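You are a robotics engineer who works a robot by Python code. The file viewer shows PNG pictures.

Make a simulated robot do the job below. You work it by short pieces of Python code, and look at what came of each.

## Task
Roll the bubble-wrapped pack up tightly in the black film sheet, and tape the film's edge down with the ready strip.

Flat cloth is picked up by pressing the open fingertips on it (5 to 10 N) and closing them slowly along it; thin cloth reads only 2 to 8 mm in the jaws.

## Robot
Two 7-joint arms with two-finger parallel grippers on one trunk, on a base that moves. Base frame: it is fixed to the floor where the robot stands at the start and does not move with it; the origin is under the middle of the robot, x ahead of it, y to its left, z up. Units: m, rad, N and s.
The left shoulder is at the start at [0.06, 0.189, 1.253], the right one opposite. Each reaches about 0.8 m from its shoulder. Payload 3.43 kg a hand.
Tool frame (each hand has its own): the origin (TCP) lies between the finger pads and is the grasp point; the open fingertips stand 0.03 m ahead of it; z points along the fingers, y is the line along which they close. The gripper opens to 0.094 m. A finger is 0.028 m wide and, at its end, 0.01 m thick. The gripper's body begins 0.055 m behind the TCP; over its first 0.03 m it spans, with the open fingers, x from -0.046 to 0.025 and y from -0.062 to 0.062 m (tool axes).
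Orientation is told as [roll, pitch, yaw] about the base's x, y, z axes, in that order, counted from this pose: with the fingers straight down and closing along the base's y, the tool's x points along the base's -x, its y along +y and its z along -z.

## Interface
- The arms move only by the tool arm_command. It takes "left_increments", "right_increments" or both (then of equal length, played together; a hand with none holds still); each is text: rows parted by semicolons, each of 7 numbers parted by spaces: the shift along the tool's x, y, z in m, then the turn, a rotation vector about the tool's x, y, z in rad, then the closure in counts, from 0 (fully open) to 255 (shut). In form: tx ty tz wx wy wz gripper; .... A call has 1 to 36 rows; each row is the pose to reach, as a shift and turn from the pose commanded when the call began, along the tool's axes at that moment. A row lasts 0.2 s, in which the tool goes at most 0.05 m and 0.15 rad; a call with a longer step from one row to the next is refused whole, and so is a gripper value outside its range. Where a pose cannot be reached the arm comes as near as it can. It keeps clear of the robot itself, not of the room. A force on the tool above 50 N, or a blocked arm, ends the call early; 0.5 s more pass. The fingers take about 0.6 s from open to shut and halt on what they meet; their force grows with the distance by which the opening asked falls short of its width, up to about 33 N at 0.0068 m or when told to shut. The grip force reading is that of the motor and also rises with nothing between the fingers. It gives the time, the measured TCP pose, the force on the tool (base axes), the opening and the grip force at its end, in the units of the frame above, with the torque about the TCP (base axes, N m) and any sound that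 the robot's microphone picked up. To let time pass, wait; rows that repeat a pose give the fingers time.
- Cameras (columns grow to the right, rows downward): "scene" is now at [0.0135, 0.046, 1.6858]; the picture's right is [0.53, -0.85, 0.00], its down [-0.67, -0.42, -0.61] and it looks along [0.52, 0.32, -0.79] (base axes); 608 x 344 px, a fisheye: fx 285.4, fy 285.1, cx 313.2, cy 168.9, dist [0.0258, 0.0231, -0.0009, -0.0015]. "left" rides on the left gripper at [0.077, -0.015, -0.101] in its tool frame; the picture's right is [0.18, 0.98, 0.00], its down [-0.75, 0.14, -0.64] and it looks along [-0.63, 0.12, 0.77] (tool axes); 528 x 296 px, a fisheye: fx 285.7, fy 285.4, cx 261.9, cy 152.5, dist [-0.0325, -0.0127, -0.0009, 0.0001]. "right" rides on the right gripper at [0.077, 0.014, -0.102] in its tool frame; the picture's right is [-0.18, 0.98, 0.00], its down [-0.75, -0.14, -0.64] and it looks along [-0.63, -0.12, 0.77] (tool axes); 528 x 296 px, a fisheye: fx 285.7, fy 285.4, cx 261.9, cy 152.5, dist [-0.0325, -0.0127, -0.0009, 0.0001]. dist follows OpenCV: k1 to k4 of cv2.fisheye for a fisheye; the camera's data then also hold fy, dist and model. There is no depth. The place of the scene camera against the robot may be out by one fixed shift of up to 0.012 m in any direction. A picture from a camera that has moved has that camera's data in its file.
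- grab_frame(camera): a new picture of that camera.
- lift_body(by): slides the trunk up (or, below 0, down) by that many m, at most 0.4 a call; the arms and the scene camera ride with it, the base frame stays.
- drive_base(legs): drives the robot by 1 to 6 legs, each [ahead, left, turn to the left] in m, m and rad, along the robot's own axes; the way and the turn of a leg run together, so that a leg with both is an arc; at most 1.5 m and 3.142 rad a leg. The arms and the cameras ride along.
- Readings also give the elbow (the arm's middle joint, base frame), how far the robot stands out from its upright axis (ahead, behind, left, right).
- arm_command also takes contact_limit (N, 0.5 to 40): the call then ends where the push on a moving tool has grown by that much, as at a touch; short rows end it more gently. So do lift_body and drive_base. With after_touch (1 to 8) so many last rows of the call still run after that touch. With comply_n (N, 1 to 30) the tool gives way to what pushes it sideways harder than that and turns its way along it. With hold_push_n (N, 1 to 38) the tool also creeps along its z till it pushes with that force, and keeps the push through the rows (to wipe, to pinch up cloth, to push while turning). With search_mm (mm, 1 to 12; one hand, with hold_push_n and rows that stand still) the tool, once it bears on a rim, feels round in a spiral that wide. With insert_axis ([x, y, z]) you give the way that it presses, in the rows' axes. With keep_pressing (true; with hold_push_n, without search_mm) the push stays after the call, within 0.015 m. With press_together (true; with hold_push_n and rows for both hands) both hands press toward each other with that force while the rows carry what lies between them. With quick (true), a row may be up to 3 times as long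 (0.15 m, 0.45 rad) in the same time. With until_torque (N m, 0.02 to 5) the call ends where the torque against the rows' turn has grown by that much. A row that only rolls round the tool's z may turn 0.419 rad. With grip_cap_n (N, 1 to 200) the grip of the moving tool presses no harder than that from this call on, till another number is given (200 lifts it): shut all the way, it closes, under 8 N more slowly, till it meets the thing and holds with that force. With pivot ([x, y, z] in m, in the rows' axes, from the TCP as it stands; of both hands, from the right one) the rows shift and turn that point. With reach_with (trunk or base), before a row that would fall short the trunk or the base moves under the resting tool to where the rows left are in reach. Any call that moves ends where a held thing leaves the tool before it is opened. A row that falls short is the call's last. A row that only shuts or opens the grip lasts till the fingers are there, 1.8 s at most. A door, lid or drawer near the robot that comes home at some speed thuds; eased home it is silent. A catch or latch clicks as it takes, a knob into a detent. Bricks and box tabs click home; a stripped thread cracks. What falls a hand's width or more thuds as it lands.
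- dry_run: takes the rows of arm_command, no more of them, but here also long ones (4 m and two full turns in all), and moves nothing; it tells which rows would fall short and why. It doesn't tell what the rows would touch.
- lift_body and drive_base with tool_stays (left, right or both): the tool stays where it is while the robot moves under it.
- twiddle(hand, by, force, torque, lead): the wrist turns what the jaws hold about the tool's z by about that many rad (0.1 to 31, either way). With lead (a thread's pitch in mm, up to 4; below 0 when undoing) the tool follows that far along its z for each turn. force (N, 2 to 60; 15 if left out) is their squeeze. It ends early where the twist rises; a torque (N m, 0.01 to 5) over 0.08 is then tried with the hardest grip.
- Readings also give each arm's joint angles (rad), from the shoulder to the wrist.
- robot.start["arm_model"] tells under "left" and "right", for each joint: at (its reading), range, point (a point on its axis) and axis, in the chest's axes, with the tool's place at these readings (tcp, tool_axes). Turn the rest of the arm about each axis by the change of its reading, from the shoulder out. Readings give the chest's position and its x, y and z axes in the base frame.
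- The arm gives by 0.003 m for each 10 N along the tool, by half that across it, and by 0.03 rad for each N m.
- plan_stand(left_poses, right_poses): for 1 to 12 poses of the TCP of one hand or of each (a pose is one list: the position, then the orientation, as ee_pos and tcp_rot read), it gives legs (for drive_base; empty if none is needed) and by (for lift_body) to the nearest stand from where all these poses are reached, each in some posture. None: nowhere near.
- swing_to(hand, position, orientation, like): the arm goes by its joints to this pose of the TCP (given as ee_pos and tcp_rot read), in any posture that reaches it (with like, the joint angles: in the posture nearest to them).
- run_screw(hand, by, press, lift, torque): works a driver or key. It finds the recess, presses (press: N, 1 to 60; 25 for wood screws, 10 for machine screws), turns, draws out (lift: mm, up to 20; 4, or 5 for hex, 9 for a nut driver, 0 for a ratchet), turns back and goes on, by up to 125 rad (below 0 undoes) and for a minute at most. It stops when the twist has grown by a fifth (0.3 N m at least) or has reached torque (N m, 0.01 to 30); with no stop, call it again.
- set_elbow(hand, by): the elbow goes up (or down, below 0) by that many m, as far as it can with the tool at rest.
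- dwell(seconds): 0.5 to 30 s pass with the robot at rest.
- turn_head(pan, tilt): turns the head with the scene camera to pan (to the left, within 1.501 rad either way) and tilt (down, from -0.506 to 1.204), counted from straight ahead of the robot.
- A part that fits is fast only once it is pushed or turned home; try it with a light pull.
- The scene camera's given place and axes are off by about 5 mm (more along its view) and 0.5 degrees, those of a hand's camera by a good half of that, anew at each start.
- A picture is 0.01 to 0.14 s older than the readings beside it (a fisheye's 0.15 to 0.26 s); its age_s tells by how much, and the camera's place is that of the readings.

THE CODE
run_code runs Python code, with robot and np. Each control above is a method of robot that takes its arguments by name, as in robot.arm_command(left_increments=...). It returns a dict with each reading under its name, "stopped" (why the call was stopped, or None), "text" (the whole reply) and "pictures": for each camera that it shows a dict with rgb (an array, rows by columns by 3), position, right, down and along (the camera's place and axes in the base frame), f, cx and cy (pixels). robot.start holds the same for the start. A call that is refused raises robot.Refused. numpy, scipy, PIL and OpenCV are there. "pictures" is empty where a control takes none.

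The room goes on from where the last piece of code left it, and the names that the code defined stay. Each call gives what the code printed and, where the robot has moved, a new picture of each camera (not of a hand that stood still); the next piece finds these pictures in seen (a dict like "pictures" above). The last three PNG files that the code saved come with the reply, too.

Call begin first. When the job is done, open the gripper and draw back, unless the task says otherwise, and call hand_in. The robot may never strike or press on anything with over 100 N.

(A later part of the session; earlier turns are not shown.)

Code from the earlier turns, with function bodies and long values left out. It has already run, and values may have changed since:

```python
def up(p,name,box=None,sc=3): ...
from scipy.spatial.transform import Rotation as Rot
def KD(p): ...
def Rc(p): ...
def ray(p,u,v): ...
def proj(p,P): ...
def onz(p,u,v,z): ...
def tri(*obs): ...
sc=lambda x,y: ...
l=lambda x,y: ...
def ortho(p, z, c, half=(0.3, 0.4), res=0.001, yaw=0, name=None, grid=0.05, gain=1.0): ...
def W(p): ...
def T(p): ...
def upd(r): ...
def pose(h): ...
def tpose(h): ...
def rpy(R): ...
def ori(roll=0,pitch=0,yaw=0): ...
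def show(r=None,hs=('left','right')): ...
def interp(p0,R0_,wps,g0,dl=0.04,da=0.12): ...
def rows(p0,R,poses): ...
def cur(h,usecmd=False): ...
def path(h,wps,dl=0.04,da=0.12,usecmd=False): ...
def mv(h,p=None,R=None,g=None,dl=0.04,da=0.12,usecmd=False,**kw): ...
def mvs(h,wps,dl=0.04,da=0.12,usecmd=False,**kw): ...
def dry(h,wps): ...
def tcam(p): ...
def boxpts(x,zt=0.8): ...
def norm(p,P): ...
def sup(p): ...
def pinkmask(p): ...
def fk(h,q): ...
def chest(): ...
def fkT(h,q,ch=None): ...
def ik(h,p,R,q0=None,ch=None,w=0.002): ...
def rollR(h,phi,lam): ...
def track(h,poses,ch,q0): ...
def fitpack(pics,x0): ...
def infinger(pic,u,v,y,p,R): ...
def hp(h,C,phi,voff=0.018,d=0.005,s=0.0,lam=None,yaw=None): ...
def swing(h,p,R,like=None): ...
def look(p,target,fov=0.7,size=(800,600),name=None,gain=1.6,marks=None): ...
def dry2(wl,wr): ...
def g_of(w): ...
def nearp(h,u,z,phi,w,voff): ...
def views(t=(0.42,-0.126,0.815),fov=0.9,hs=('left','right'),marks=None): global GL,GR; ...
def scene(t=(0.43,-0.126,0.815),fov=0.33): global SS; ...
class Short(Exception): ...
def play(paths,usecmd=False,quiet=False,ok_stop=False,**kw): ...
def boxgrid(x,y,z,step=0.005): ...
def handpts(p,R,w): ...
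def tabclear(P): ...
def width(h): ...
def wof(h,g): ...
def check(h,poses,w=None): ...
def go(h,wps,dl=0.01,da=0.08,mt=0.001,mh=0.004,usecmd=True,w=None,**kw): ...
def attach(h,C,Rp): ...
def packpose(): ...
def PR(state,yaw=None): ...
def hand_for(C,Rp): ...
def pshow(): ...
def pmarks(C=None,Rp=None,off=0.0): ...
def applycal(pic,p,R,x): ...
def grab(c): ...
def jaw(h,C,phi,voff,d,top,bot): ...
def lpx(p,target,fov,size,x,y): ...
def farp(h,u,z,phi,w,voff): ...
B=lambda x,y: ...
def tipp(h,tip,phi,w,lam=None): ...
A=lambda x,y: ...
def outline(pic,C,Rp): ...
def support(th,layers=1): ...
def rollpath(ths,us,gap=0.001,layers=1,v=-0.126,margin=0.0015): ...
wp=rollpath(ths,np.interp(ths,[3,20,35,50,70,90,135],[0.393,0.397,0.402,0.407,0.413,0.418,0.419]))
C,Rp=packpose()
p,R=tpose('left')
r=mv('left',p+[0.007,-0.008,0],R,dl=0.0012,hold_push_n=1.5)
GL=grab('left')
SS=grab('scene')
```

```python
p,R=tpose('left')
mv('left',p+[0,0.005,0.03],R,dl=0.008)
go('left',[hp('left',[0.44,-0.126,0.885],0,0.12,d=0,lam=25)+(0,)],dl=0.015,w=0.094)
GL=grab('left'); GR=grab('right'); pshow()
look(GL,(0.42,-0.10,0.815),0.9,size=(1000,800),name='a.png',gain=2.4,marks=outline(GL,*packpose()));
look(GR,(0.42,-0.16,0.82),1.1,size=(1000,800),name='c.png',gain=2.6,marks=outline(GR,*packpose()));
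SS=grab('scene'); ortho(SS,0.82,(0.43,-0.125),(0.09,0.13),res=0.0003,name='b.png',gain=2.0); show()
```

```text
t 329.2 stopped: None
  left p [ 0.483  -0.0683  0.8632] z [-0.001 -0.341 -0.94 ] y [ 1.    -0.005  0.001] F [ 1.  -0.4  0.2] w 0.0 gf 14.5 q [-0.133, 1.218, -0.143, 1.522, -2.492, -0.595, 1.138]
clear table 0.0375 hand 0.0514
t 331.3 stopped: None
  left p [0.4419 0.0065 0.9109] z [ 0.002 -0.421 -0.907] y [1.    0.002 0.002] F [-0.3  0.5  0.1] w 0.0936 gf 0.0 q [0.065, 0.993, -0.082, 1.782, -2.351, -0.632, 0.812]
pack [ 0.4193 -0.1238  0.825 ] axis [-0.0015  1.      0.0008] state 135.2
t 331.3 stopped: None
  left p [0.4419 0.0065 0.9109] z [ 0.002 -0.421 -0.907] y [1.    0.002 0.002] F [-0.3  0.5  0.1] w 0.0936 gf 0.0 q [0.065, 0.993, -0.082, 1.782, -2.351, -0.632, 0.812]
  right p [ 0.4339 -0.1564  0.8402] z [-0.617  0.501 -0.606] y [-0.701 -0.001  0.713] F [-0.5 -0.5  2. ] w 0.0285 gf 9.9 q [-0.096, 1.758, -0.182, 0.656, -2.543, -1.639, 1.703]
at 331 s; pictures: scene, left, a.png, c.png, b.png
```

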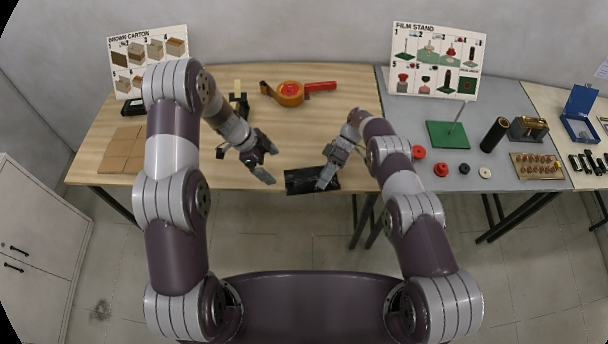

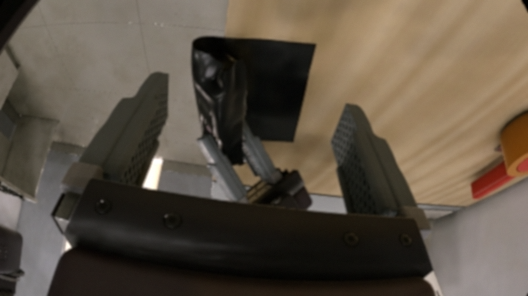

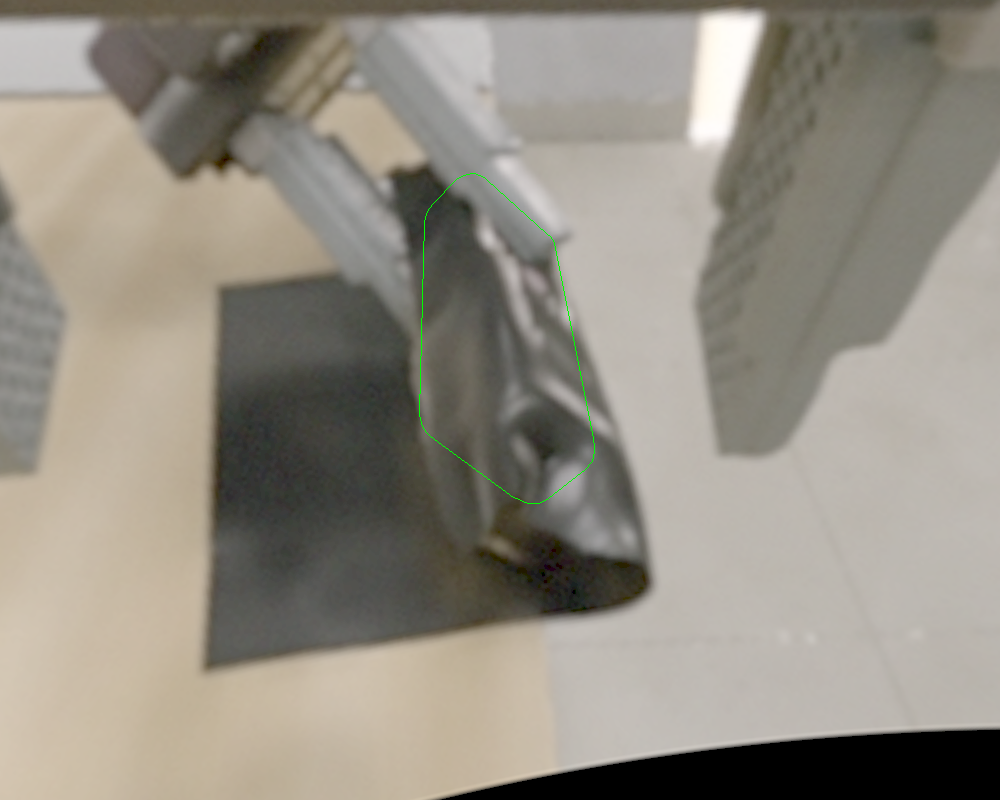

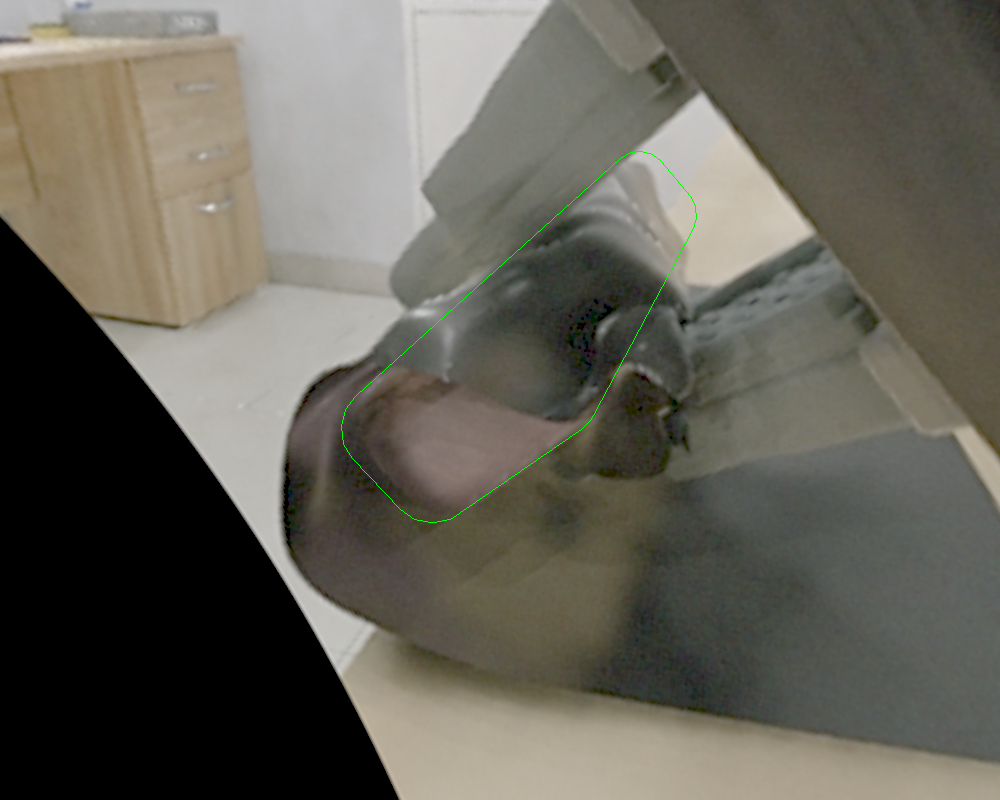

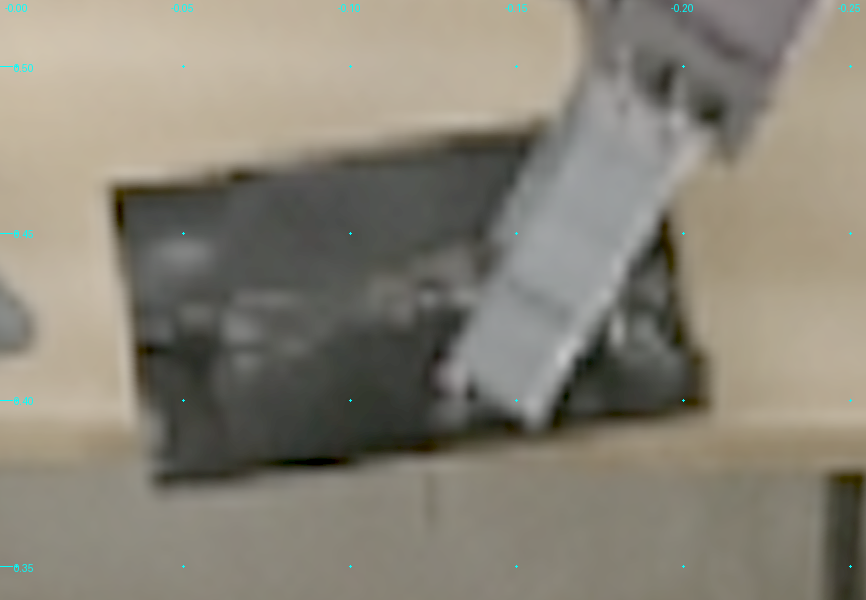

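```python
def setw(h,w,cap=200):
    g=g_of(w) if w>0 else 255
    for i in range(4):
        mv(h,None,None,g=g,grip_cap_n=cap,usecmd=True,quiet=True)
        if abs(width(h)-w)<0.0015: break
    print(h,'width',width(h))
C,Rp=packpose(); n=Rp[:,2]; piv=C+Rp@[-0.002,-0.024,0]
for sg in(1,-1):
    Q=Rot.from_rotvec(sg*0.09*n).as_matrix()
    if (Q@Rp)[2,1]<0: break
attach('right',piv+Q@(C-piv),Q@Rp); pshow()
look(GL,(0.42,-0.10,0.815),0.9,size=(800,640),name='c.png',gain=2.4,marks=outline(GL,*packpose()));
wp=rollpath([133],[0.414],v=-0.126)
go('right',wp,dl=0.002,da=0.02,usecmd=False,mt=-0.001)
pshow(); GL=grab('left');look(GL,(0.42,-0.10,0.815),0.9,size=(800,640),name='a.png',gain=2.4,marks=outline(GL,*packpose()));
SS=grab('scene'); ortho(SS,0.82,(0.43,-0.125),(0.09,0.13),res=0.0003,name='b.png',gain=2.0);
```

```text
pack [ 0.4177 -0.124   0.8235] axis [-0.0653  0.9959 -0.0625] state 135.2
133 u 0.4140 z 0.8267 lift 0.0040
clear table 0.0001 hand 0.1198
t 332.7 stopped: None
  right p [ 0.4265 -0.16    0.8422] z [-0.56   0.578 -0.594] y [-0.727  0.001  0.687] F [-1.1 -0.4 -0.4] w 0.0285 gf 10.0 q [-0.061, 1.604, -0.103, 0.897, -2.475, -1.482, 1.566]
pack [ 0.413  -0.1256  0.8271] axis [ 0.0008  1.     -0.0001] state 133.1
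at 333 s; pictures: scene, right, c.png, a.png, b.png
```

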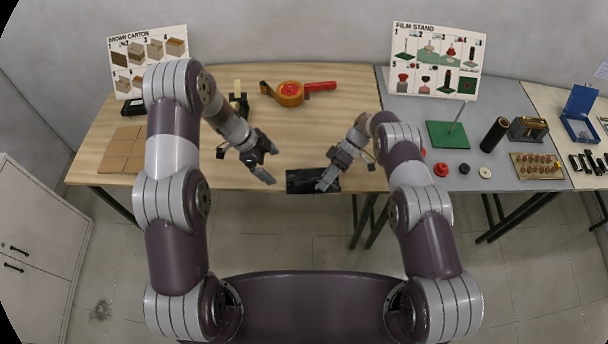

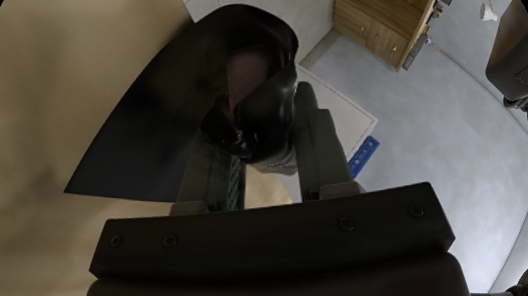

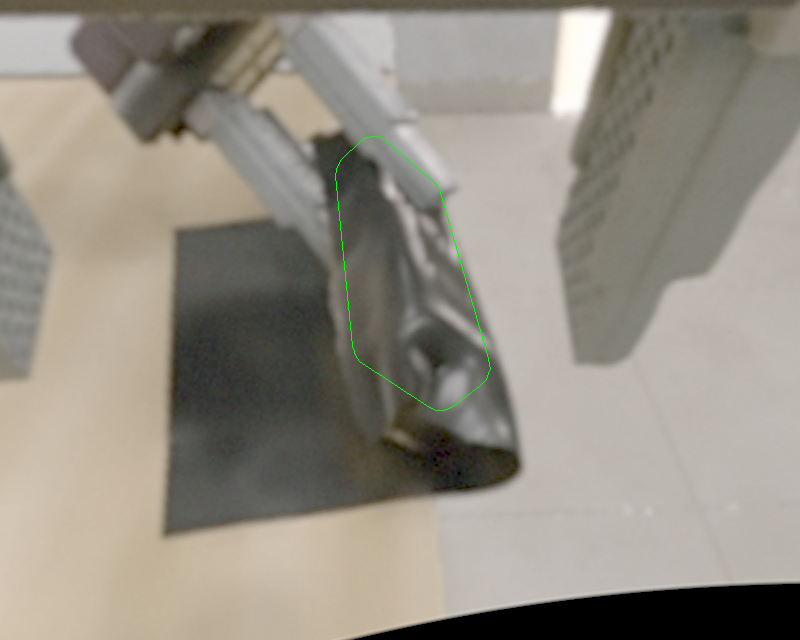

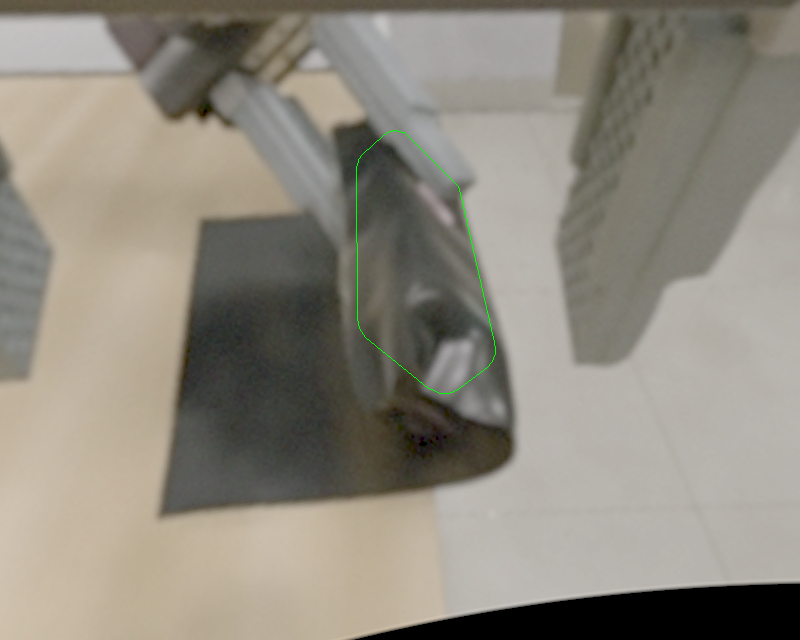

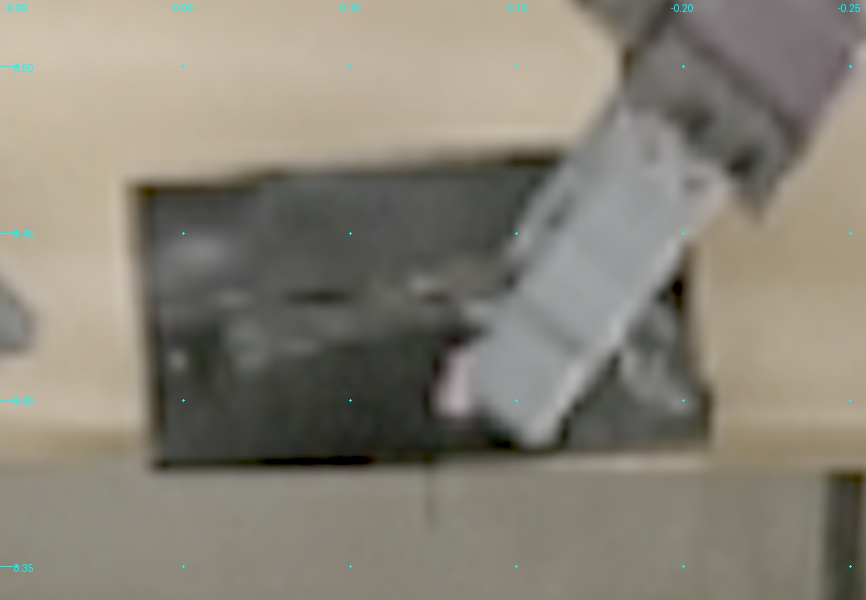

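```python
setw('left',0.0)
go('left',[tipp('left',[0.474,-0.07,0.86],0,0,lam=22),tipp('left',[0.474,-0.07,0.812],0,0,lam=22)],dl=0.01,w=0.002)
r=go('left',[tipp('left',[0.474,-0.07,0.801],0,0,lam=22)],dl=0.001,w=0.002,mt=-1,contact_limit=2)
p,R=tpose('left'); print(p+0.03*R[:,2])
r=mv('left',p,R,hold_push_n=2)
p,R=tpose('left')
r=mv('left',p+[0.007,-0.006,0],R,dl=0.001,hold_push_n=2)
r=upd(robot.dwell(seconds=0.5)); print(T(r['right_mean force']),T(r['left_mean force']))
GL=grab('left'); look(GL,(0.44,-0.08,0.81),1.3,size=(900,700),name='a.png',gain=2.4)
SS=grab('scene'); ortho(SS,0.82,(0.43,-0.125),(0.09,0.13),res=0.0003,name='b.png',gain=2.0); pshow()
```

```text
left width 0.0
clear table 0.0068 hand 0.0567
t 336.8 stopped: None
  left p [ 0.4745 -0.0599  0.8404] z [ 0.002 -0.379 -0.925] y [ 1.    -0.002  0.003] F [-0.1  0.6  0.6] w 0.0 gf 22.5 q [-0.101, 1.236, -0.08, 1.513, -2.37, -0.569, 0.986]
clear table -0.0042 hand 0.0568
t 338.9 stopped: stopped in row 8 (left hand): the force on the tool changed by as much as was asked; the commanded pose now lies on the row's line, as far along as the tool got
  left p [ 0.4739 -0.0593  0.8345] z [ 0.003 -0.379 -0.925] y [ 1.    -0.002  0.004] F [-0.4  0.4  0.8] w 0.0 gf 22.8 q [-0.103, 1.248, -0.077, 1.503, -2.363, -0.564, 0.979]
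[ 0.474  -0.0707  0.8067]
t 339.6 stopped: None
  left p [ 0.4732 -0.0611  0.8329] z [ 0.004 -0.377 -0.926] y [ 1.    -0.001  0.005] F [ 0.1 -0.4  2.4] w 0.0 gf 23.0 q [-0.105, 1.246, -0.075, 1.504, -2.36, -0.56, 0.976]
t 341.8 stopped: None
  left p [ 0.4787 -0.0657  0.8333] z [ 0.002 -0.379 -0.925] y [ 1.    -0.002  0.003] F [-0.9  1.2  2.5] w 0.0 gf 22.9 q [-0.113, 1.267, -0.087, 1.468, -2.388, -0.579, 1.019]
[-0.4507 -0.7323 -0.29  ] [-0.6027  0.5262  2.4   ]
pack [ 0.4143 -0.1263  0.8279] axis [0.0023 1.     0.0004] state 133.1
at 342 s; pictures: scene, left, a.png, b.png
```

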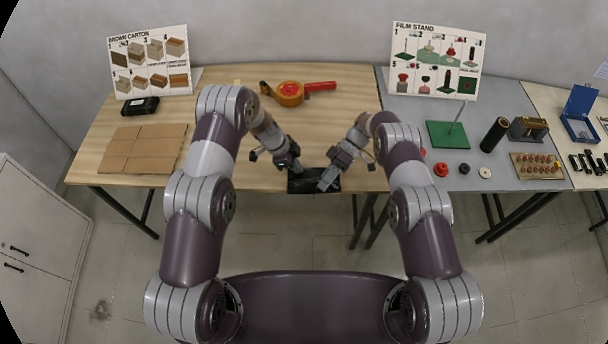

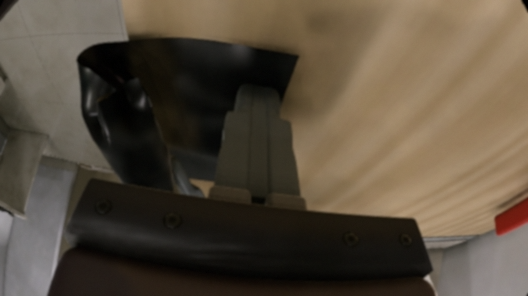

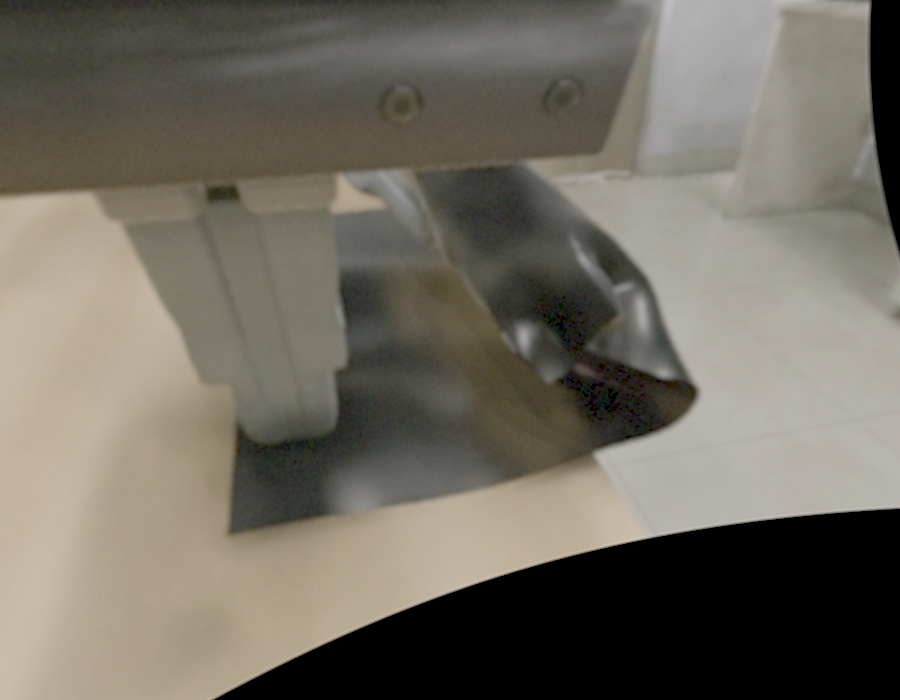

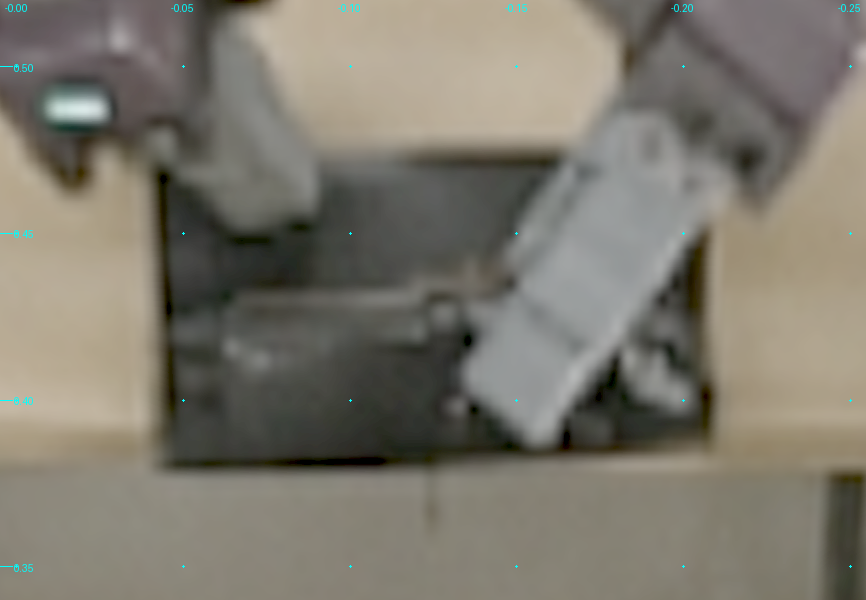

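```python
p,R=tpose('left')
mv('left',p+[0,0.002,0.012],R,dl=0.003)
go('left',[tipp('left',[0.46,-0.05,0.87],0,0,lam=28)],dl=0.012,w=0.002)
setw('left',0.06)
C,Rp=packpose(); pshow()
go('left',[jaw('left',C,-47,0.018,-0.042,0.03,-0.03)],dl=0.012)
C,Rp=packpose(); pshow()
GL=grab('left'); look(GL,(0.41,-0.11,0.82),1.2,size=(900,700),name='a.png',gain=2.4,marks=outline(GL,*packpose()))
SS=grab('scene'); ortho(SS,0.82,(0.43,-0.125),(0.09,0.13),res=0.0003,name='b.png',gain=2.0);
```

```text
t 343.7 stopped: None
  left p [ 0.4797 -0.0638  0.8453] z [ 0.002 -0.379 -0.925] y [ 1.    -0.002  0.003] F [-0.1 -0.1  0.1] w 0.0 gf 22.1 q [-0.112, 1.234, -0.087, 1.492, -2.396, -0.586, 1.028]
clear table 0.0207 hand 0.0596
t 345.6 stopped: None
  left p [ 0.4608 -0.0359  0.8977] z [ 0.002 -0.467 -0.884] y [1.    0.003 0.001] F [0.1 0.3 0.4] w 0.0 gf 22.1 q [-0.01, 1.066, -0.058, 1.649, -2.283, -0.667, 0.843]
left width 0.0599
pack [ 0.4144 -0.1262  0.8278] axis [ 0.0033  1.     -0.0014] state 133.1
clear table 0.0434 hand 0.0303
t 349.3 stopped: None
  left p [ 0.3651 -0.0946  0.8752] z [ 0.637 -0.494 -0.591] y [0.682 0.005 0.731] F [-0.6 -1.5  0.3] w 0.0599 gf 0.0 q [-0.248, 0.74, 0.764, 1.904, -0.36, -1.187, -1.251]
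pack [ 0.4144 -0.1265  0.8279] axis [0.0033 1.     0.0004] state 133.1
at 351 s; pictures: scene, left, a.png, b.png
```

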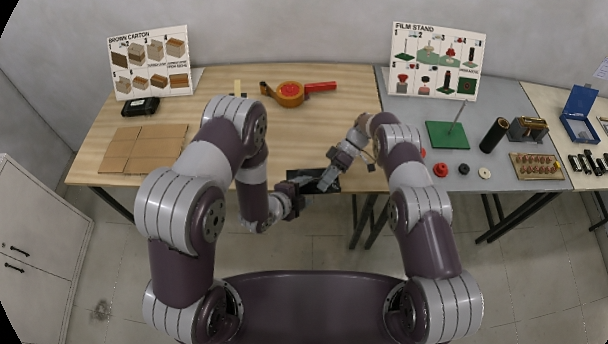

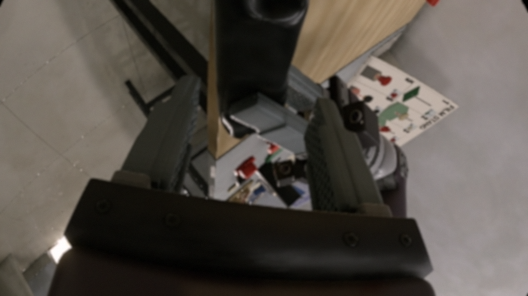

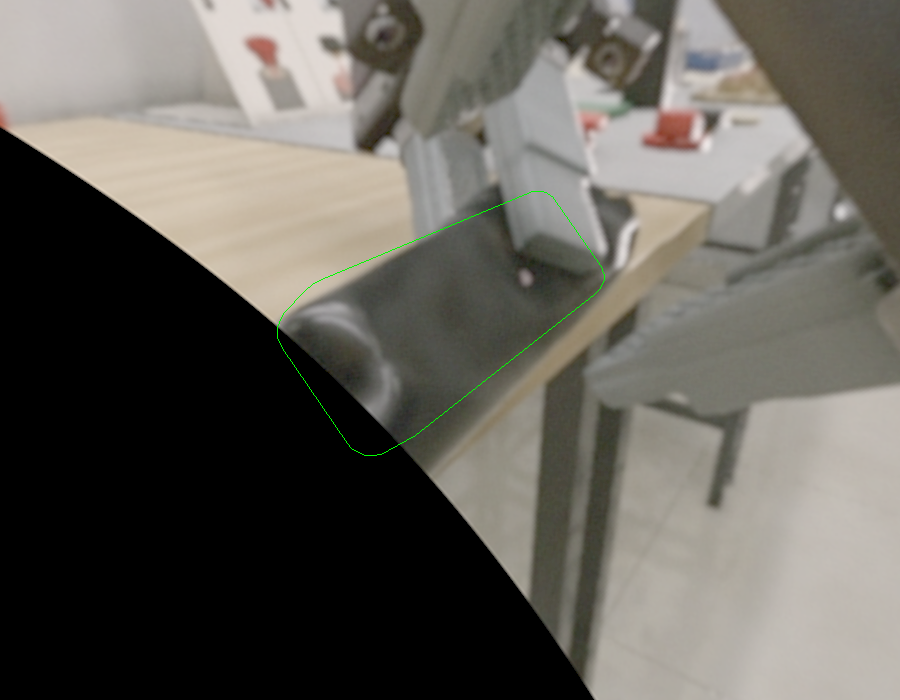

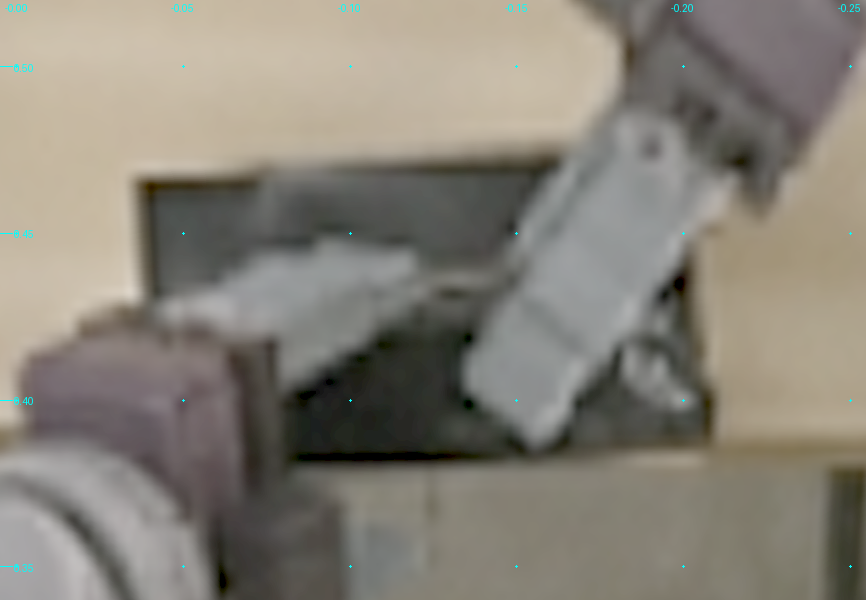

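```python
C,Rp=packpose()
go('left',[jaw('left',C,-47,0.018,-0.02,0.028,-0.029),jaw('left',C,-47,0.018,-0.006,0.027,-0.027),jaw('left',C,-47,0.018,0.0045,0.026,-0.026)],dl=0.003)
GL=grab('left'); look(GL,(0.41,-0.11,0.82),1.2,size=(900,700),name='c.png',gain=2.4,marks=pmarks())
mv('left',None,None,g=255,usecmd=True,grip_cap_n=10)
show(); pshow(); views(t=(0.41,-0.126,0.82),fov=1.3); scene()
```

```text
clear table 0.0046 hand 0.0225
t 358.1 stopped: None
  left p [ 0.4001 -0.0938  0.8436] z [ 0.634 -0.496 -0.593] y [0.686 0.006 0.728] F [-0.2 -0.  -1.3] w 0.0521 gf 0.3 q [-0.215, 0.873, 0.714, 1.738, -0.41, -1.105, -1.22]
t 359.4 stopped: None
  left p [ 0.3997 -0.0933  0.8425] z [ 0.629 -0.496 -0.598] y [ 0.687 -0.005  0.727] F [-2.7 -0.9 -0.3] w 0.0425 gf 8.9 q [-0.215, 0.871, 0.714, 1.74, -0.412, -1.096, -1.229]
  >> left_mean force: [-1.43, -0.57, -0.11]
  >> right_mean force: [1.03, 0.28, 0.28]
t 359.4 stopped: None
  left p [ 0.3997 -0.0933  0.8425] z [ 0.629 -0.496 -0.598] y [ 0.687 -0.005  0.727] F [-2.7 -0.9 -0.3] w 0.0425 gf 8.9 q [-0.215, 0.871, 0.714, 1.74, -0.412, -1.096, -1.229]
  right p [ 0.4272 -0.1608  0.8438] z [-0.559  0.578 -0.595] y [-0.727  0.003  0.686] F [1.4 0.5 0.6] w 0.0285 gf 10.0 q [-0.061, 1.62, -0.108, 0.876, -2.477, -1.491, 1.573]
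  >> left_mean force: [-1.43, -0.57, -0.11]
  >> right_mean force: [1.03, 0.28, 0.28]
pack [ 0.4139 -0.1264  0.8287] axis [ 0.0033  1.     -0.0014] state 133.1
at 361 s; pictures: scene, left, c.png, a.png, b.png
```

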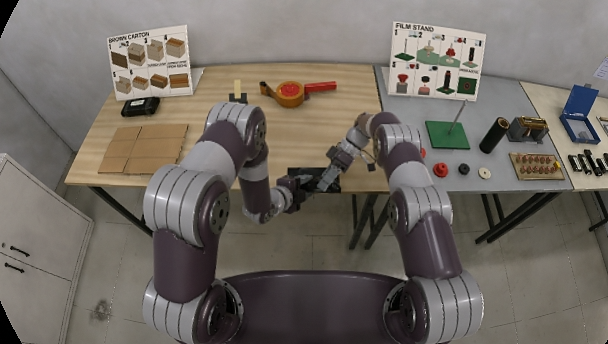

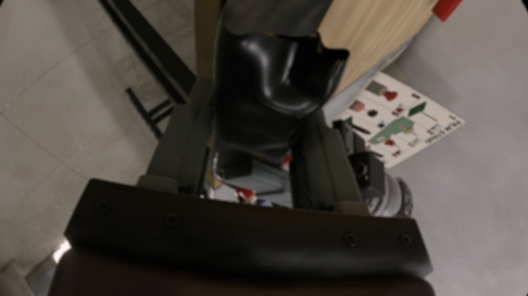

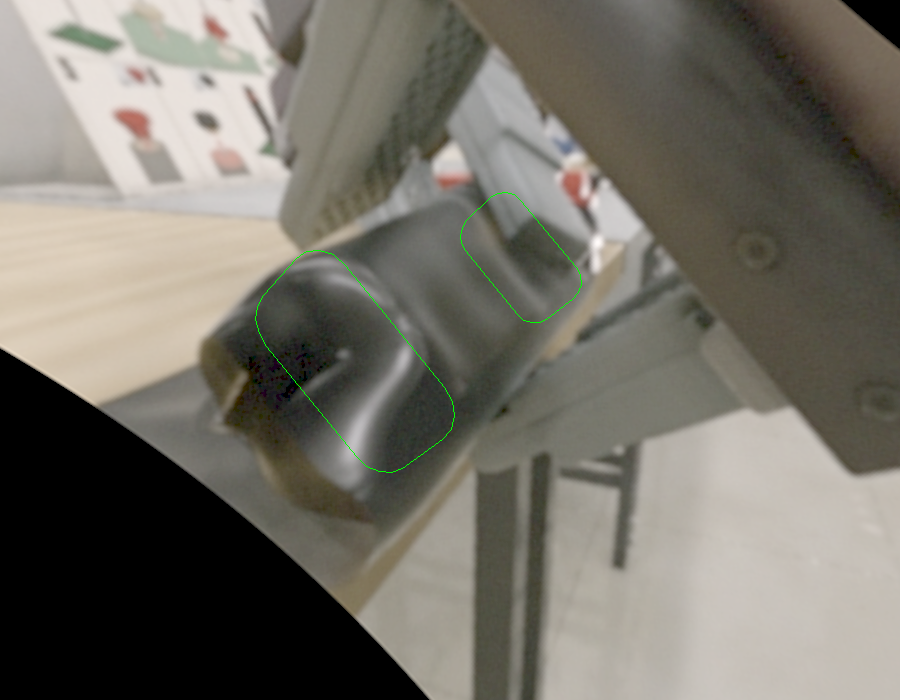

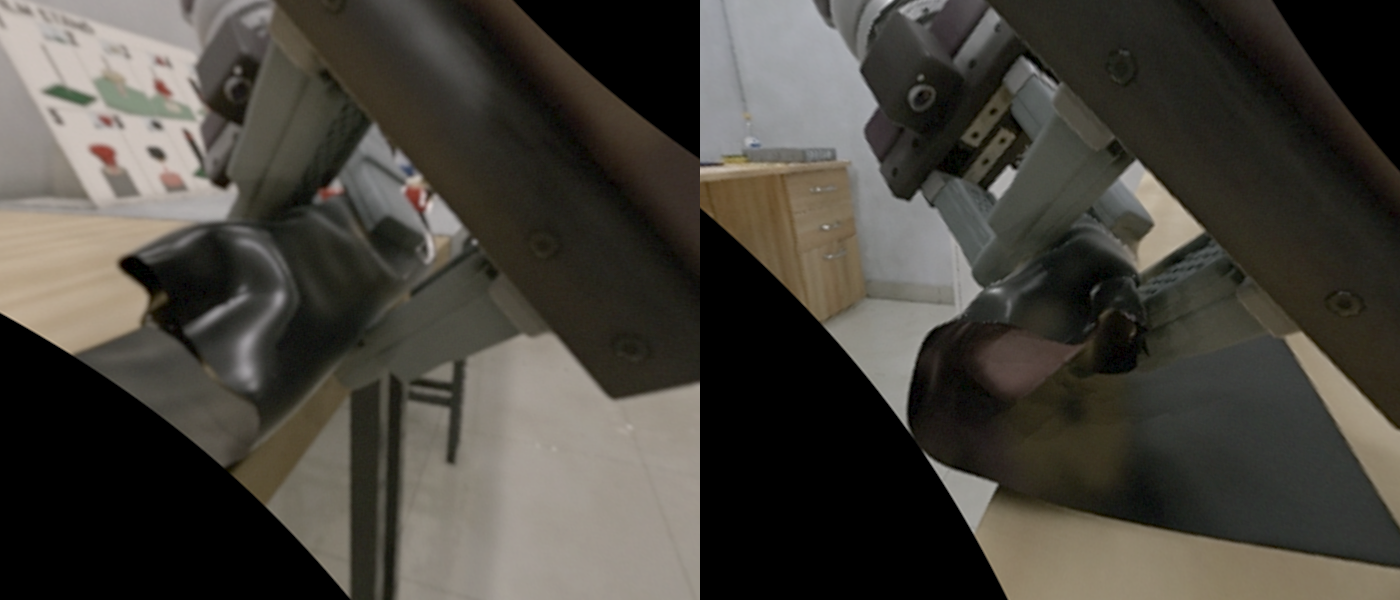

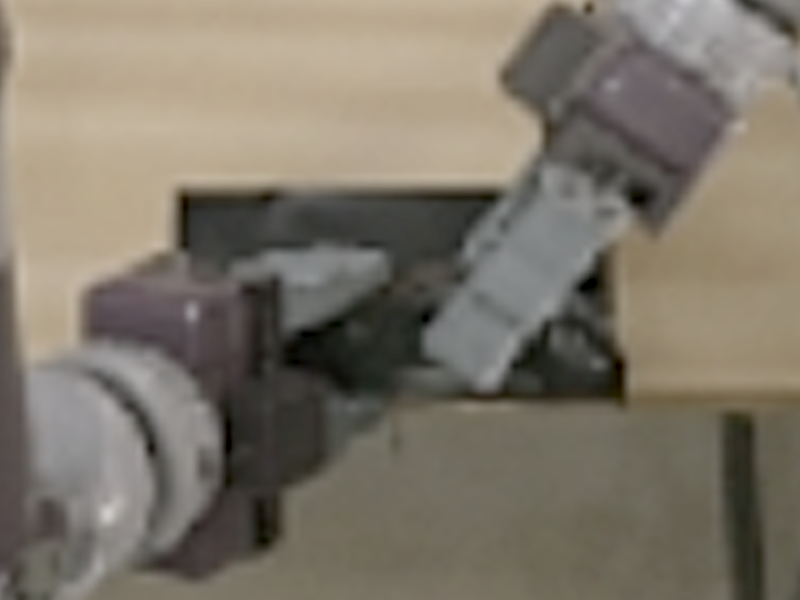

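```python
C,Rp=packpose(); attach('left',C+[-0.0005,0,-0.0007],Rp)
p,R=tpose('right'); print(tabclear(handpts(p,R,0.035)))
mv('right',None,None,g=g_of(0.035))
p,R=tpose('right'); er=np.array([np.sin(np.radians(43)),0,np.cos(np.radians(43))])
go('right',[(p+0.04*er+[0,-0.004,0.002],R,g_of(0.035))],dl=0.003,usecmd=False,mt=-0.002)
C,Rp=packpose()
go('right',[hp('right',C+[0.01,0,0.0],10,0.10,d=-0.05)+(0,)],dl=0.015,w=0.094)
show(); pshow(); views(t=(0.42,-0.126,0.82),fov=1.1); scene()
```

```text
0.0012244889843644469
t 363.2 stopped: None
  right p [ 0.4276 -0.1596  0.8439] z [-0.56   0.579 -0.593] y [-0.726  0.002  0.687] F [ 0.2 -0.5  1. ] w 0.0353 gf 0.0 q [-0.061, 1.621, -0.108, 0.876, -2.477, -1.491, 1.573]
  >> left_mean force: [-1.27, 0.25, 0.11]
  >> right_mean force: [1.28, -0.29, 1.91]
clear table 0.0036 hand 0.0194
t 366.6 stopped: None
  right p [ 0.4538 -0.1647  0.8749] z [-0.56   0.579 -0.593] y [-0.726  0.002  0.687] F [ 0.2  0.1 -0.4] w 0.0354 gf 0.1 q [-0.051, 1.677, -0.175, 0.714, -2.485, -1.632, 1.672]
clear table 0.0175 hand 0.0464
t 368.6 stopped: None
  right p [ 0.4359 -0.2428  0.9045] z [-0.149  0.498 -0.854] y [-0.985  0.     0.172] F [0.5 0.3 0.1] w 0.0939 gf 0.0 q [0.07, 1.009, 0.08, 1.55, -2.433, -0.846, 0.983]
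t 368.6 stopped: None
  left p [ 0.4007 -0.0934  0.8442] z [ 0.63  -0.495 -0.598] y [ 0.688 -0.001  0.726] F [ 0.1 -0.5  0.4] w 0.0424 gf 8.3 q [-0.215, 0.873, 0.712, 1.738, -0.41, -1.098, -1.223]
  right p [ 0.4359 -0.2428  0.9045] z [-0.149  0.498 -0.854] y [-0.985  0.     0.172] F [0.5 0.3 0.1] w 0.0939 gf 0.0 q [0.07, 1.009, 0.08, 1.55, -2.433, -0.846, 0.983]
pack [ 0.4145 -0.1265  0.8297] axis [ 0.0003  1.     -0.0042] state 133.2
at 369 s; pictures: scene, right, a.png, b.png
```

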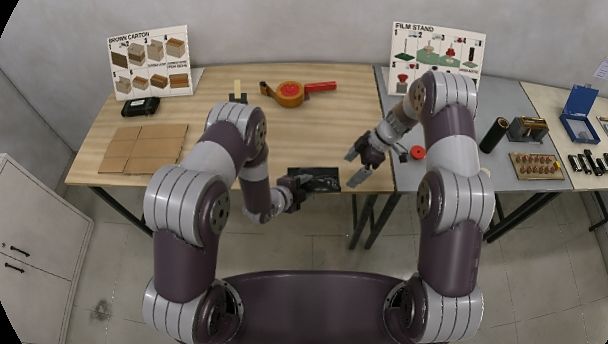

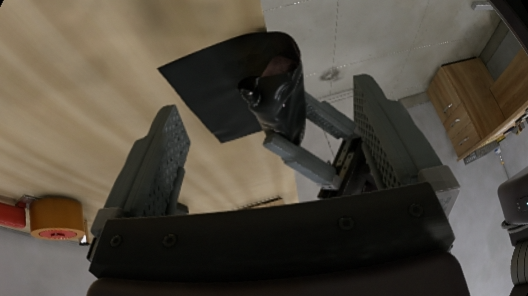

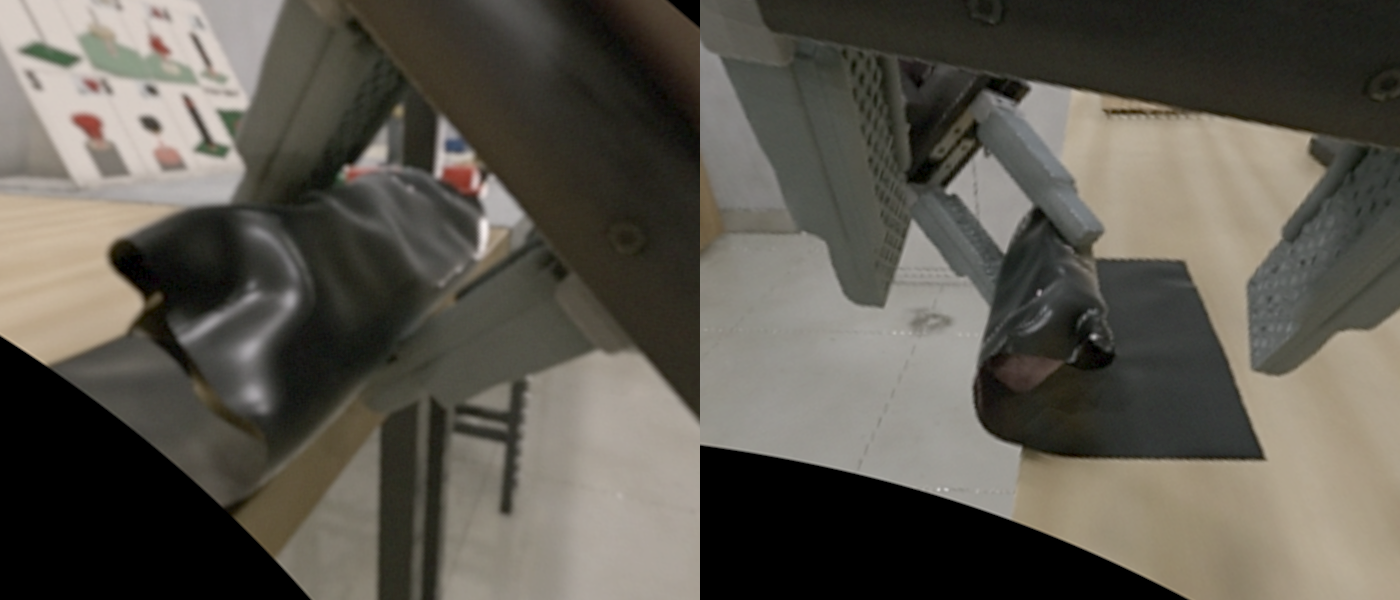

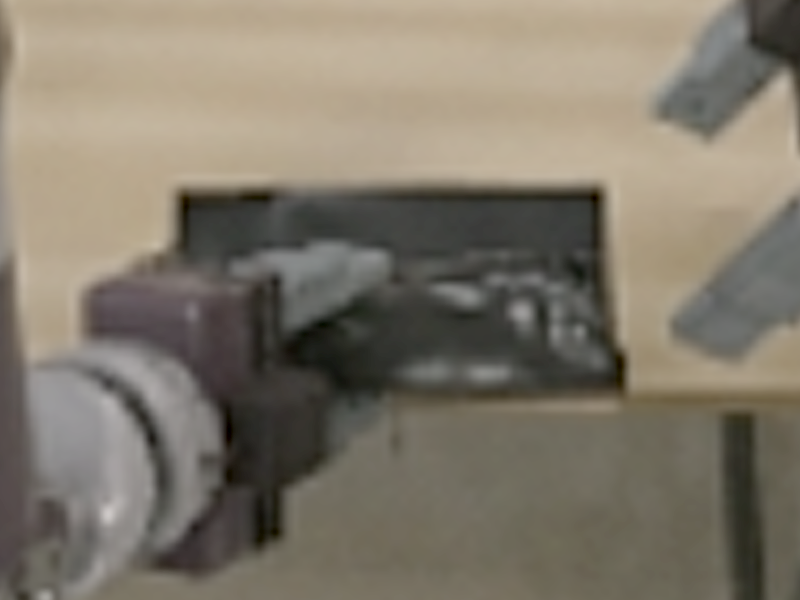

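```python
C,Rp=packpose()
go('right',[hp('right',[0.455,-0.126,0.853],35,0.085,d=0)+(0,)],dl=0.015,w=0.094)
GR=grab('right'); look(GR,(0.425,-0.14,0.815),0.9,size=(1100,850),name='a.png',gain=2.8,marks=pmarks());
```

```text
clear table 0.0146 hand 0.0861
t 370.4 stopped: None
  right p [ 0.4699 -0.2268  0.8738] z [-0.494  0.501 -0.711] y [-0.822 -0.004  0.569] F [ 0.5 -0.2  0.1] w 0.0939 gf 0.1 q [0.033, 1.59, -0.152, 0.784, -2.632, -1.541, 1.525]
at 370 s; pictures: scene, right, a.png
```

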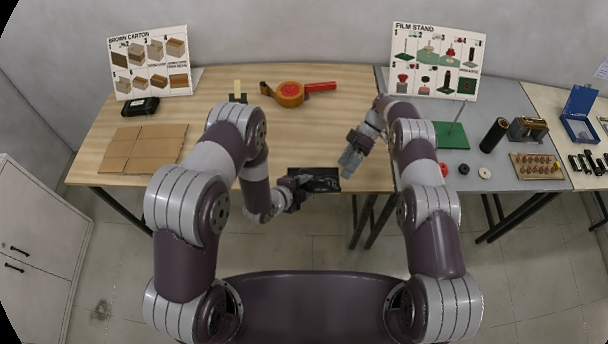

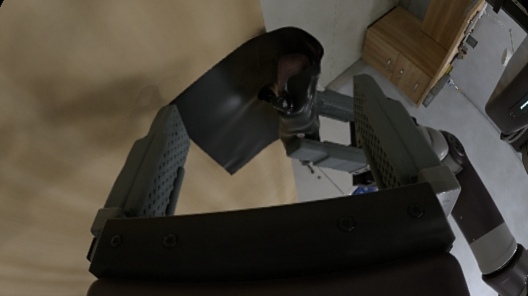

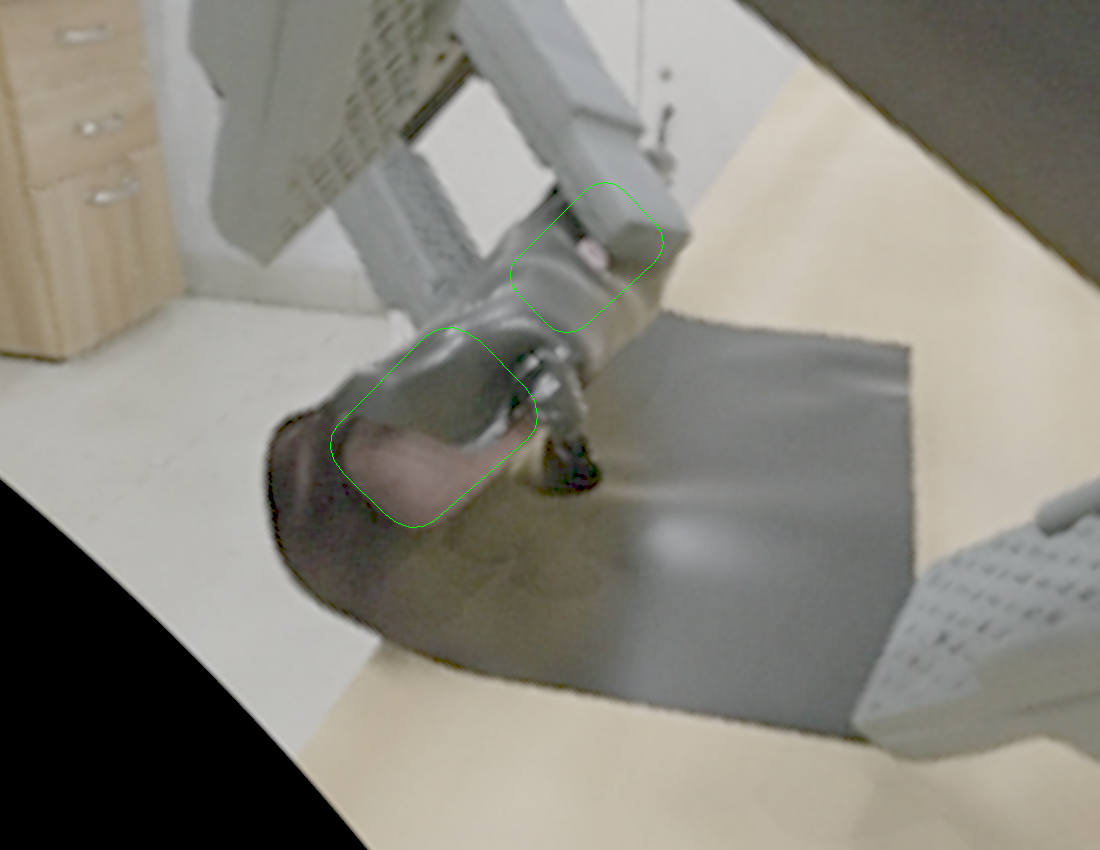

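```python
C,Rp=packpose()
go('right',[hp('right',[0.43,-0.126,0.85],0,0.12,d=0)+(0,)],dl=0.015,w=0.094)
ths=[136,145,155,165,173,180]
wp=rollpath(ths,np.interp(ths,[133,180],[0.4135,0.4275]),gap=0.002,layers=2)
go('left',wp,dl=0.002,da=0.04,usecmd=False,mt=0.0005)
pshow()
r=go('left',[hand_for([0.4275,-0.126,0.811],PR(180))],dl=0.001,mt=-1,contact_limit=3)
pshow(); views(t=(0.43,-0.126,0.82),fov=1.1); scene()
```

```text
clear table 0.0171 hand 0.0902
t 372.3 stopped: None
  right p [ 0.4287 -0.2628  0.8752] z [-0.002  0.498 -0.867] y [-1.     0.001  0.003] F [ 0.2 -1.   0.1] w 0.0939 gf 0.0 q [0.126, 0.962, 0.204, 1.614, -2.197, -0.658, 0.609]
136 u 0.4144 z 0.8248 lift 0.0000
145 u 0.4171 z 0.8237 lift 0.0000
155 u 0.4201 z 0.8222 lift 0.0000
165 u 0.4230 z 0.8203 lift 0.0000
173 u 0.4254 z 0.8186 lift 0.0000
180 u 0.4275 z 0.8170 lift 0.0000
clear table 0.0017 hand 0.1203
t 377.7 stopped: None
  left p [ 0.4285 -0.0939  0.8364] z [-0.004 -0.492 -0.871] y [ 1.    -0.001 -0.003] F [ 0.7 -0.8  1.1] w 0.0424 gf 8.6 q [-0.138, 1.168, 0.021, 1.649, -1.96, -0.557, 0.597]
pack [ 0.4273 -0.1268  0.8163] axis [-0.0027  1.      0.0013] state 179.9
clear table -0.0021 hand 0.1230
t 379.2 stopped: stopped in row 5 (left hand): the force on the tool changed by as much as was asked; the commanded pose now lies on the row's line, as far along as the tool got
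  left p [ 0.4285 -0.0938  0.8337] z [-0.002 -0.492 -0.871] y [ 1.    -0.    -0.002] F [-0.3 -0.3  1. ] w 0.0423 gf 8.4 q [-0.14, 1.173, 0.021, 1.642, -1.958, -0.555, 0.599]
pack [ 0.4275 -0.1267  0.8136] axis [-0.0037  1.      0.0013] state 179.8
at 379 s; pictures: scene, right, left, a.png, b.png
```

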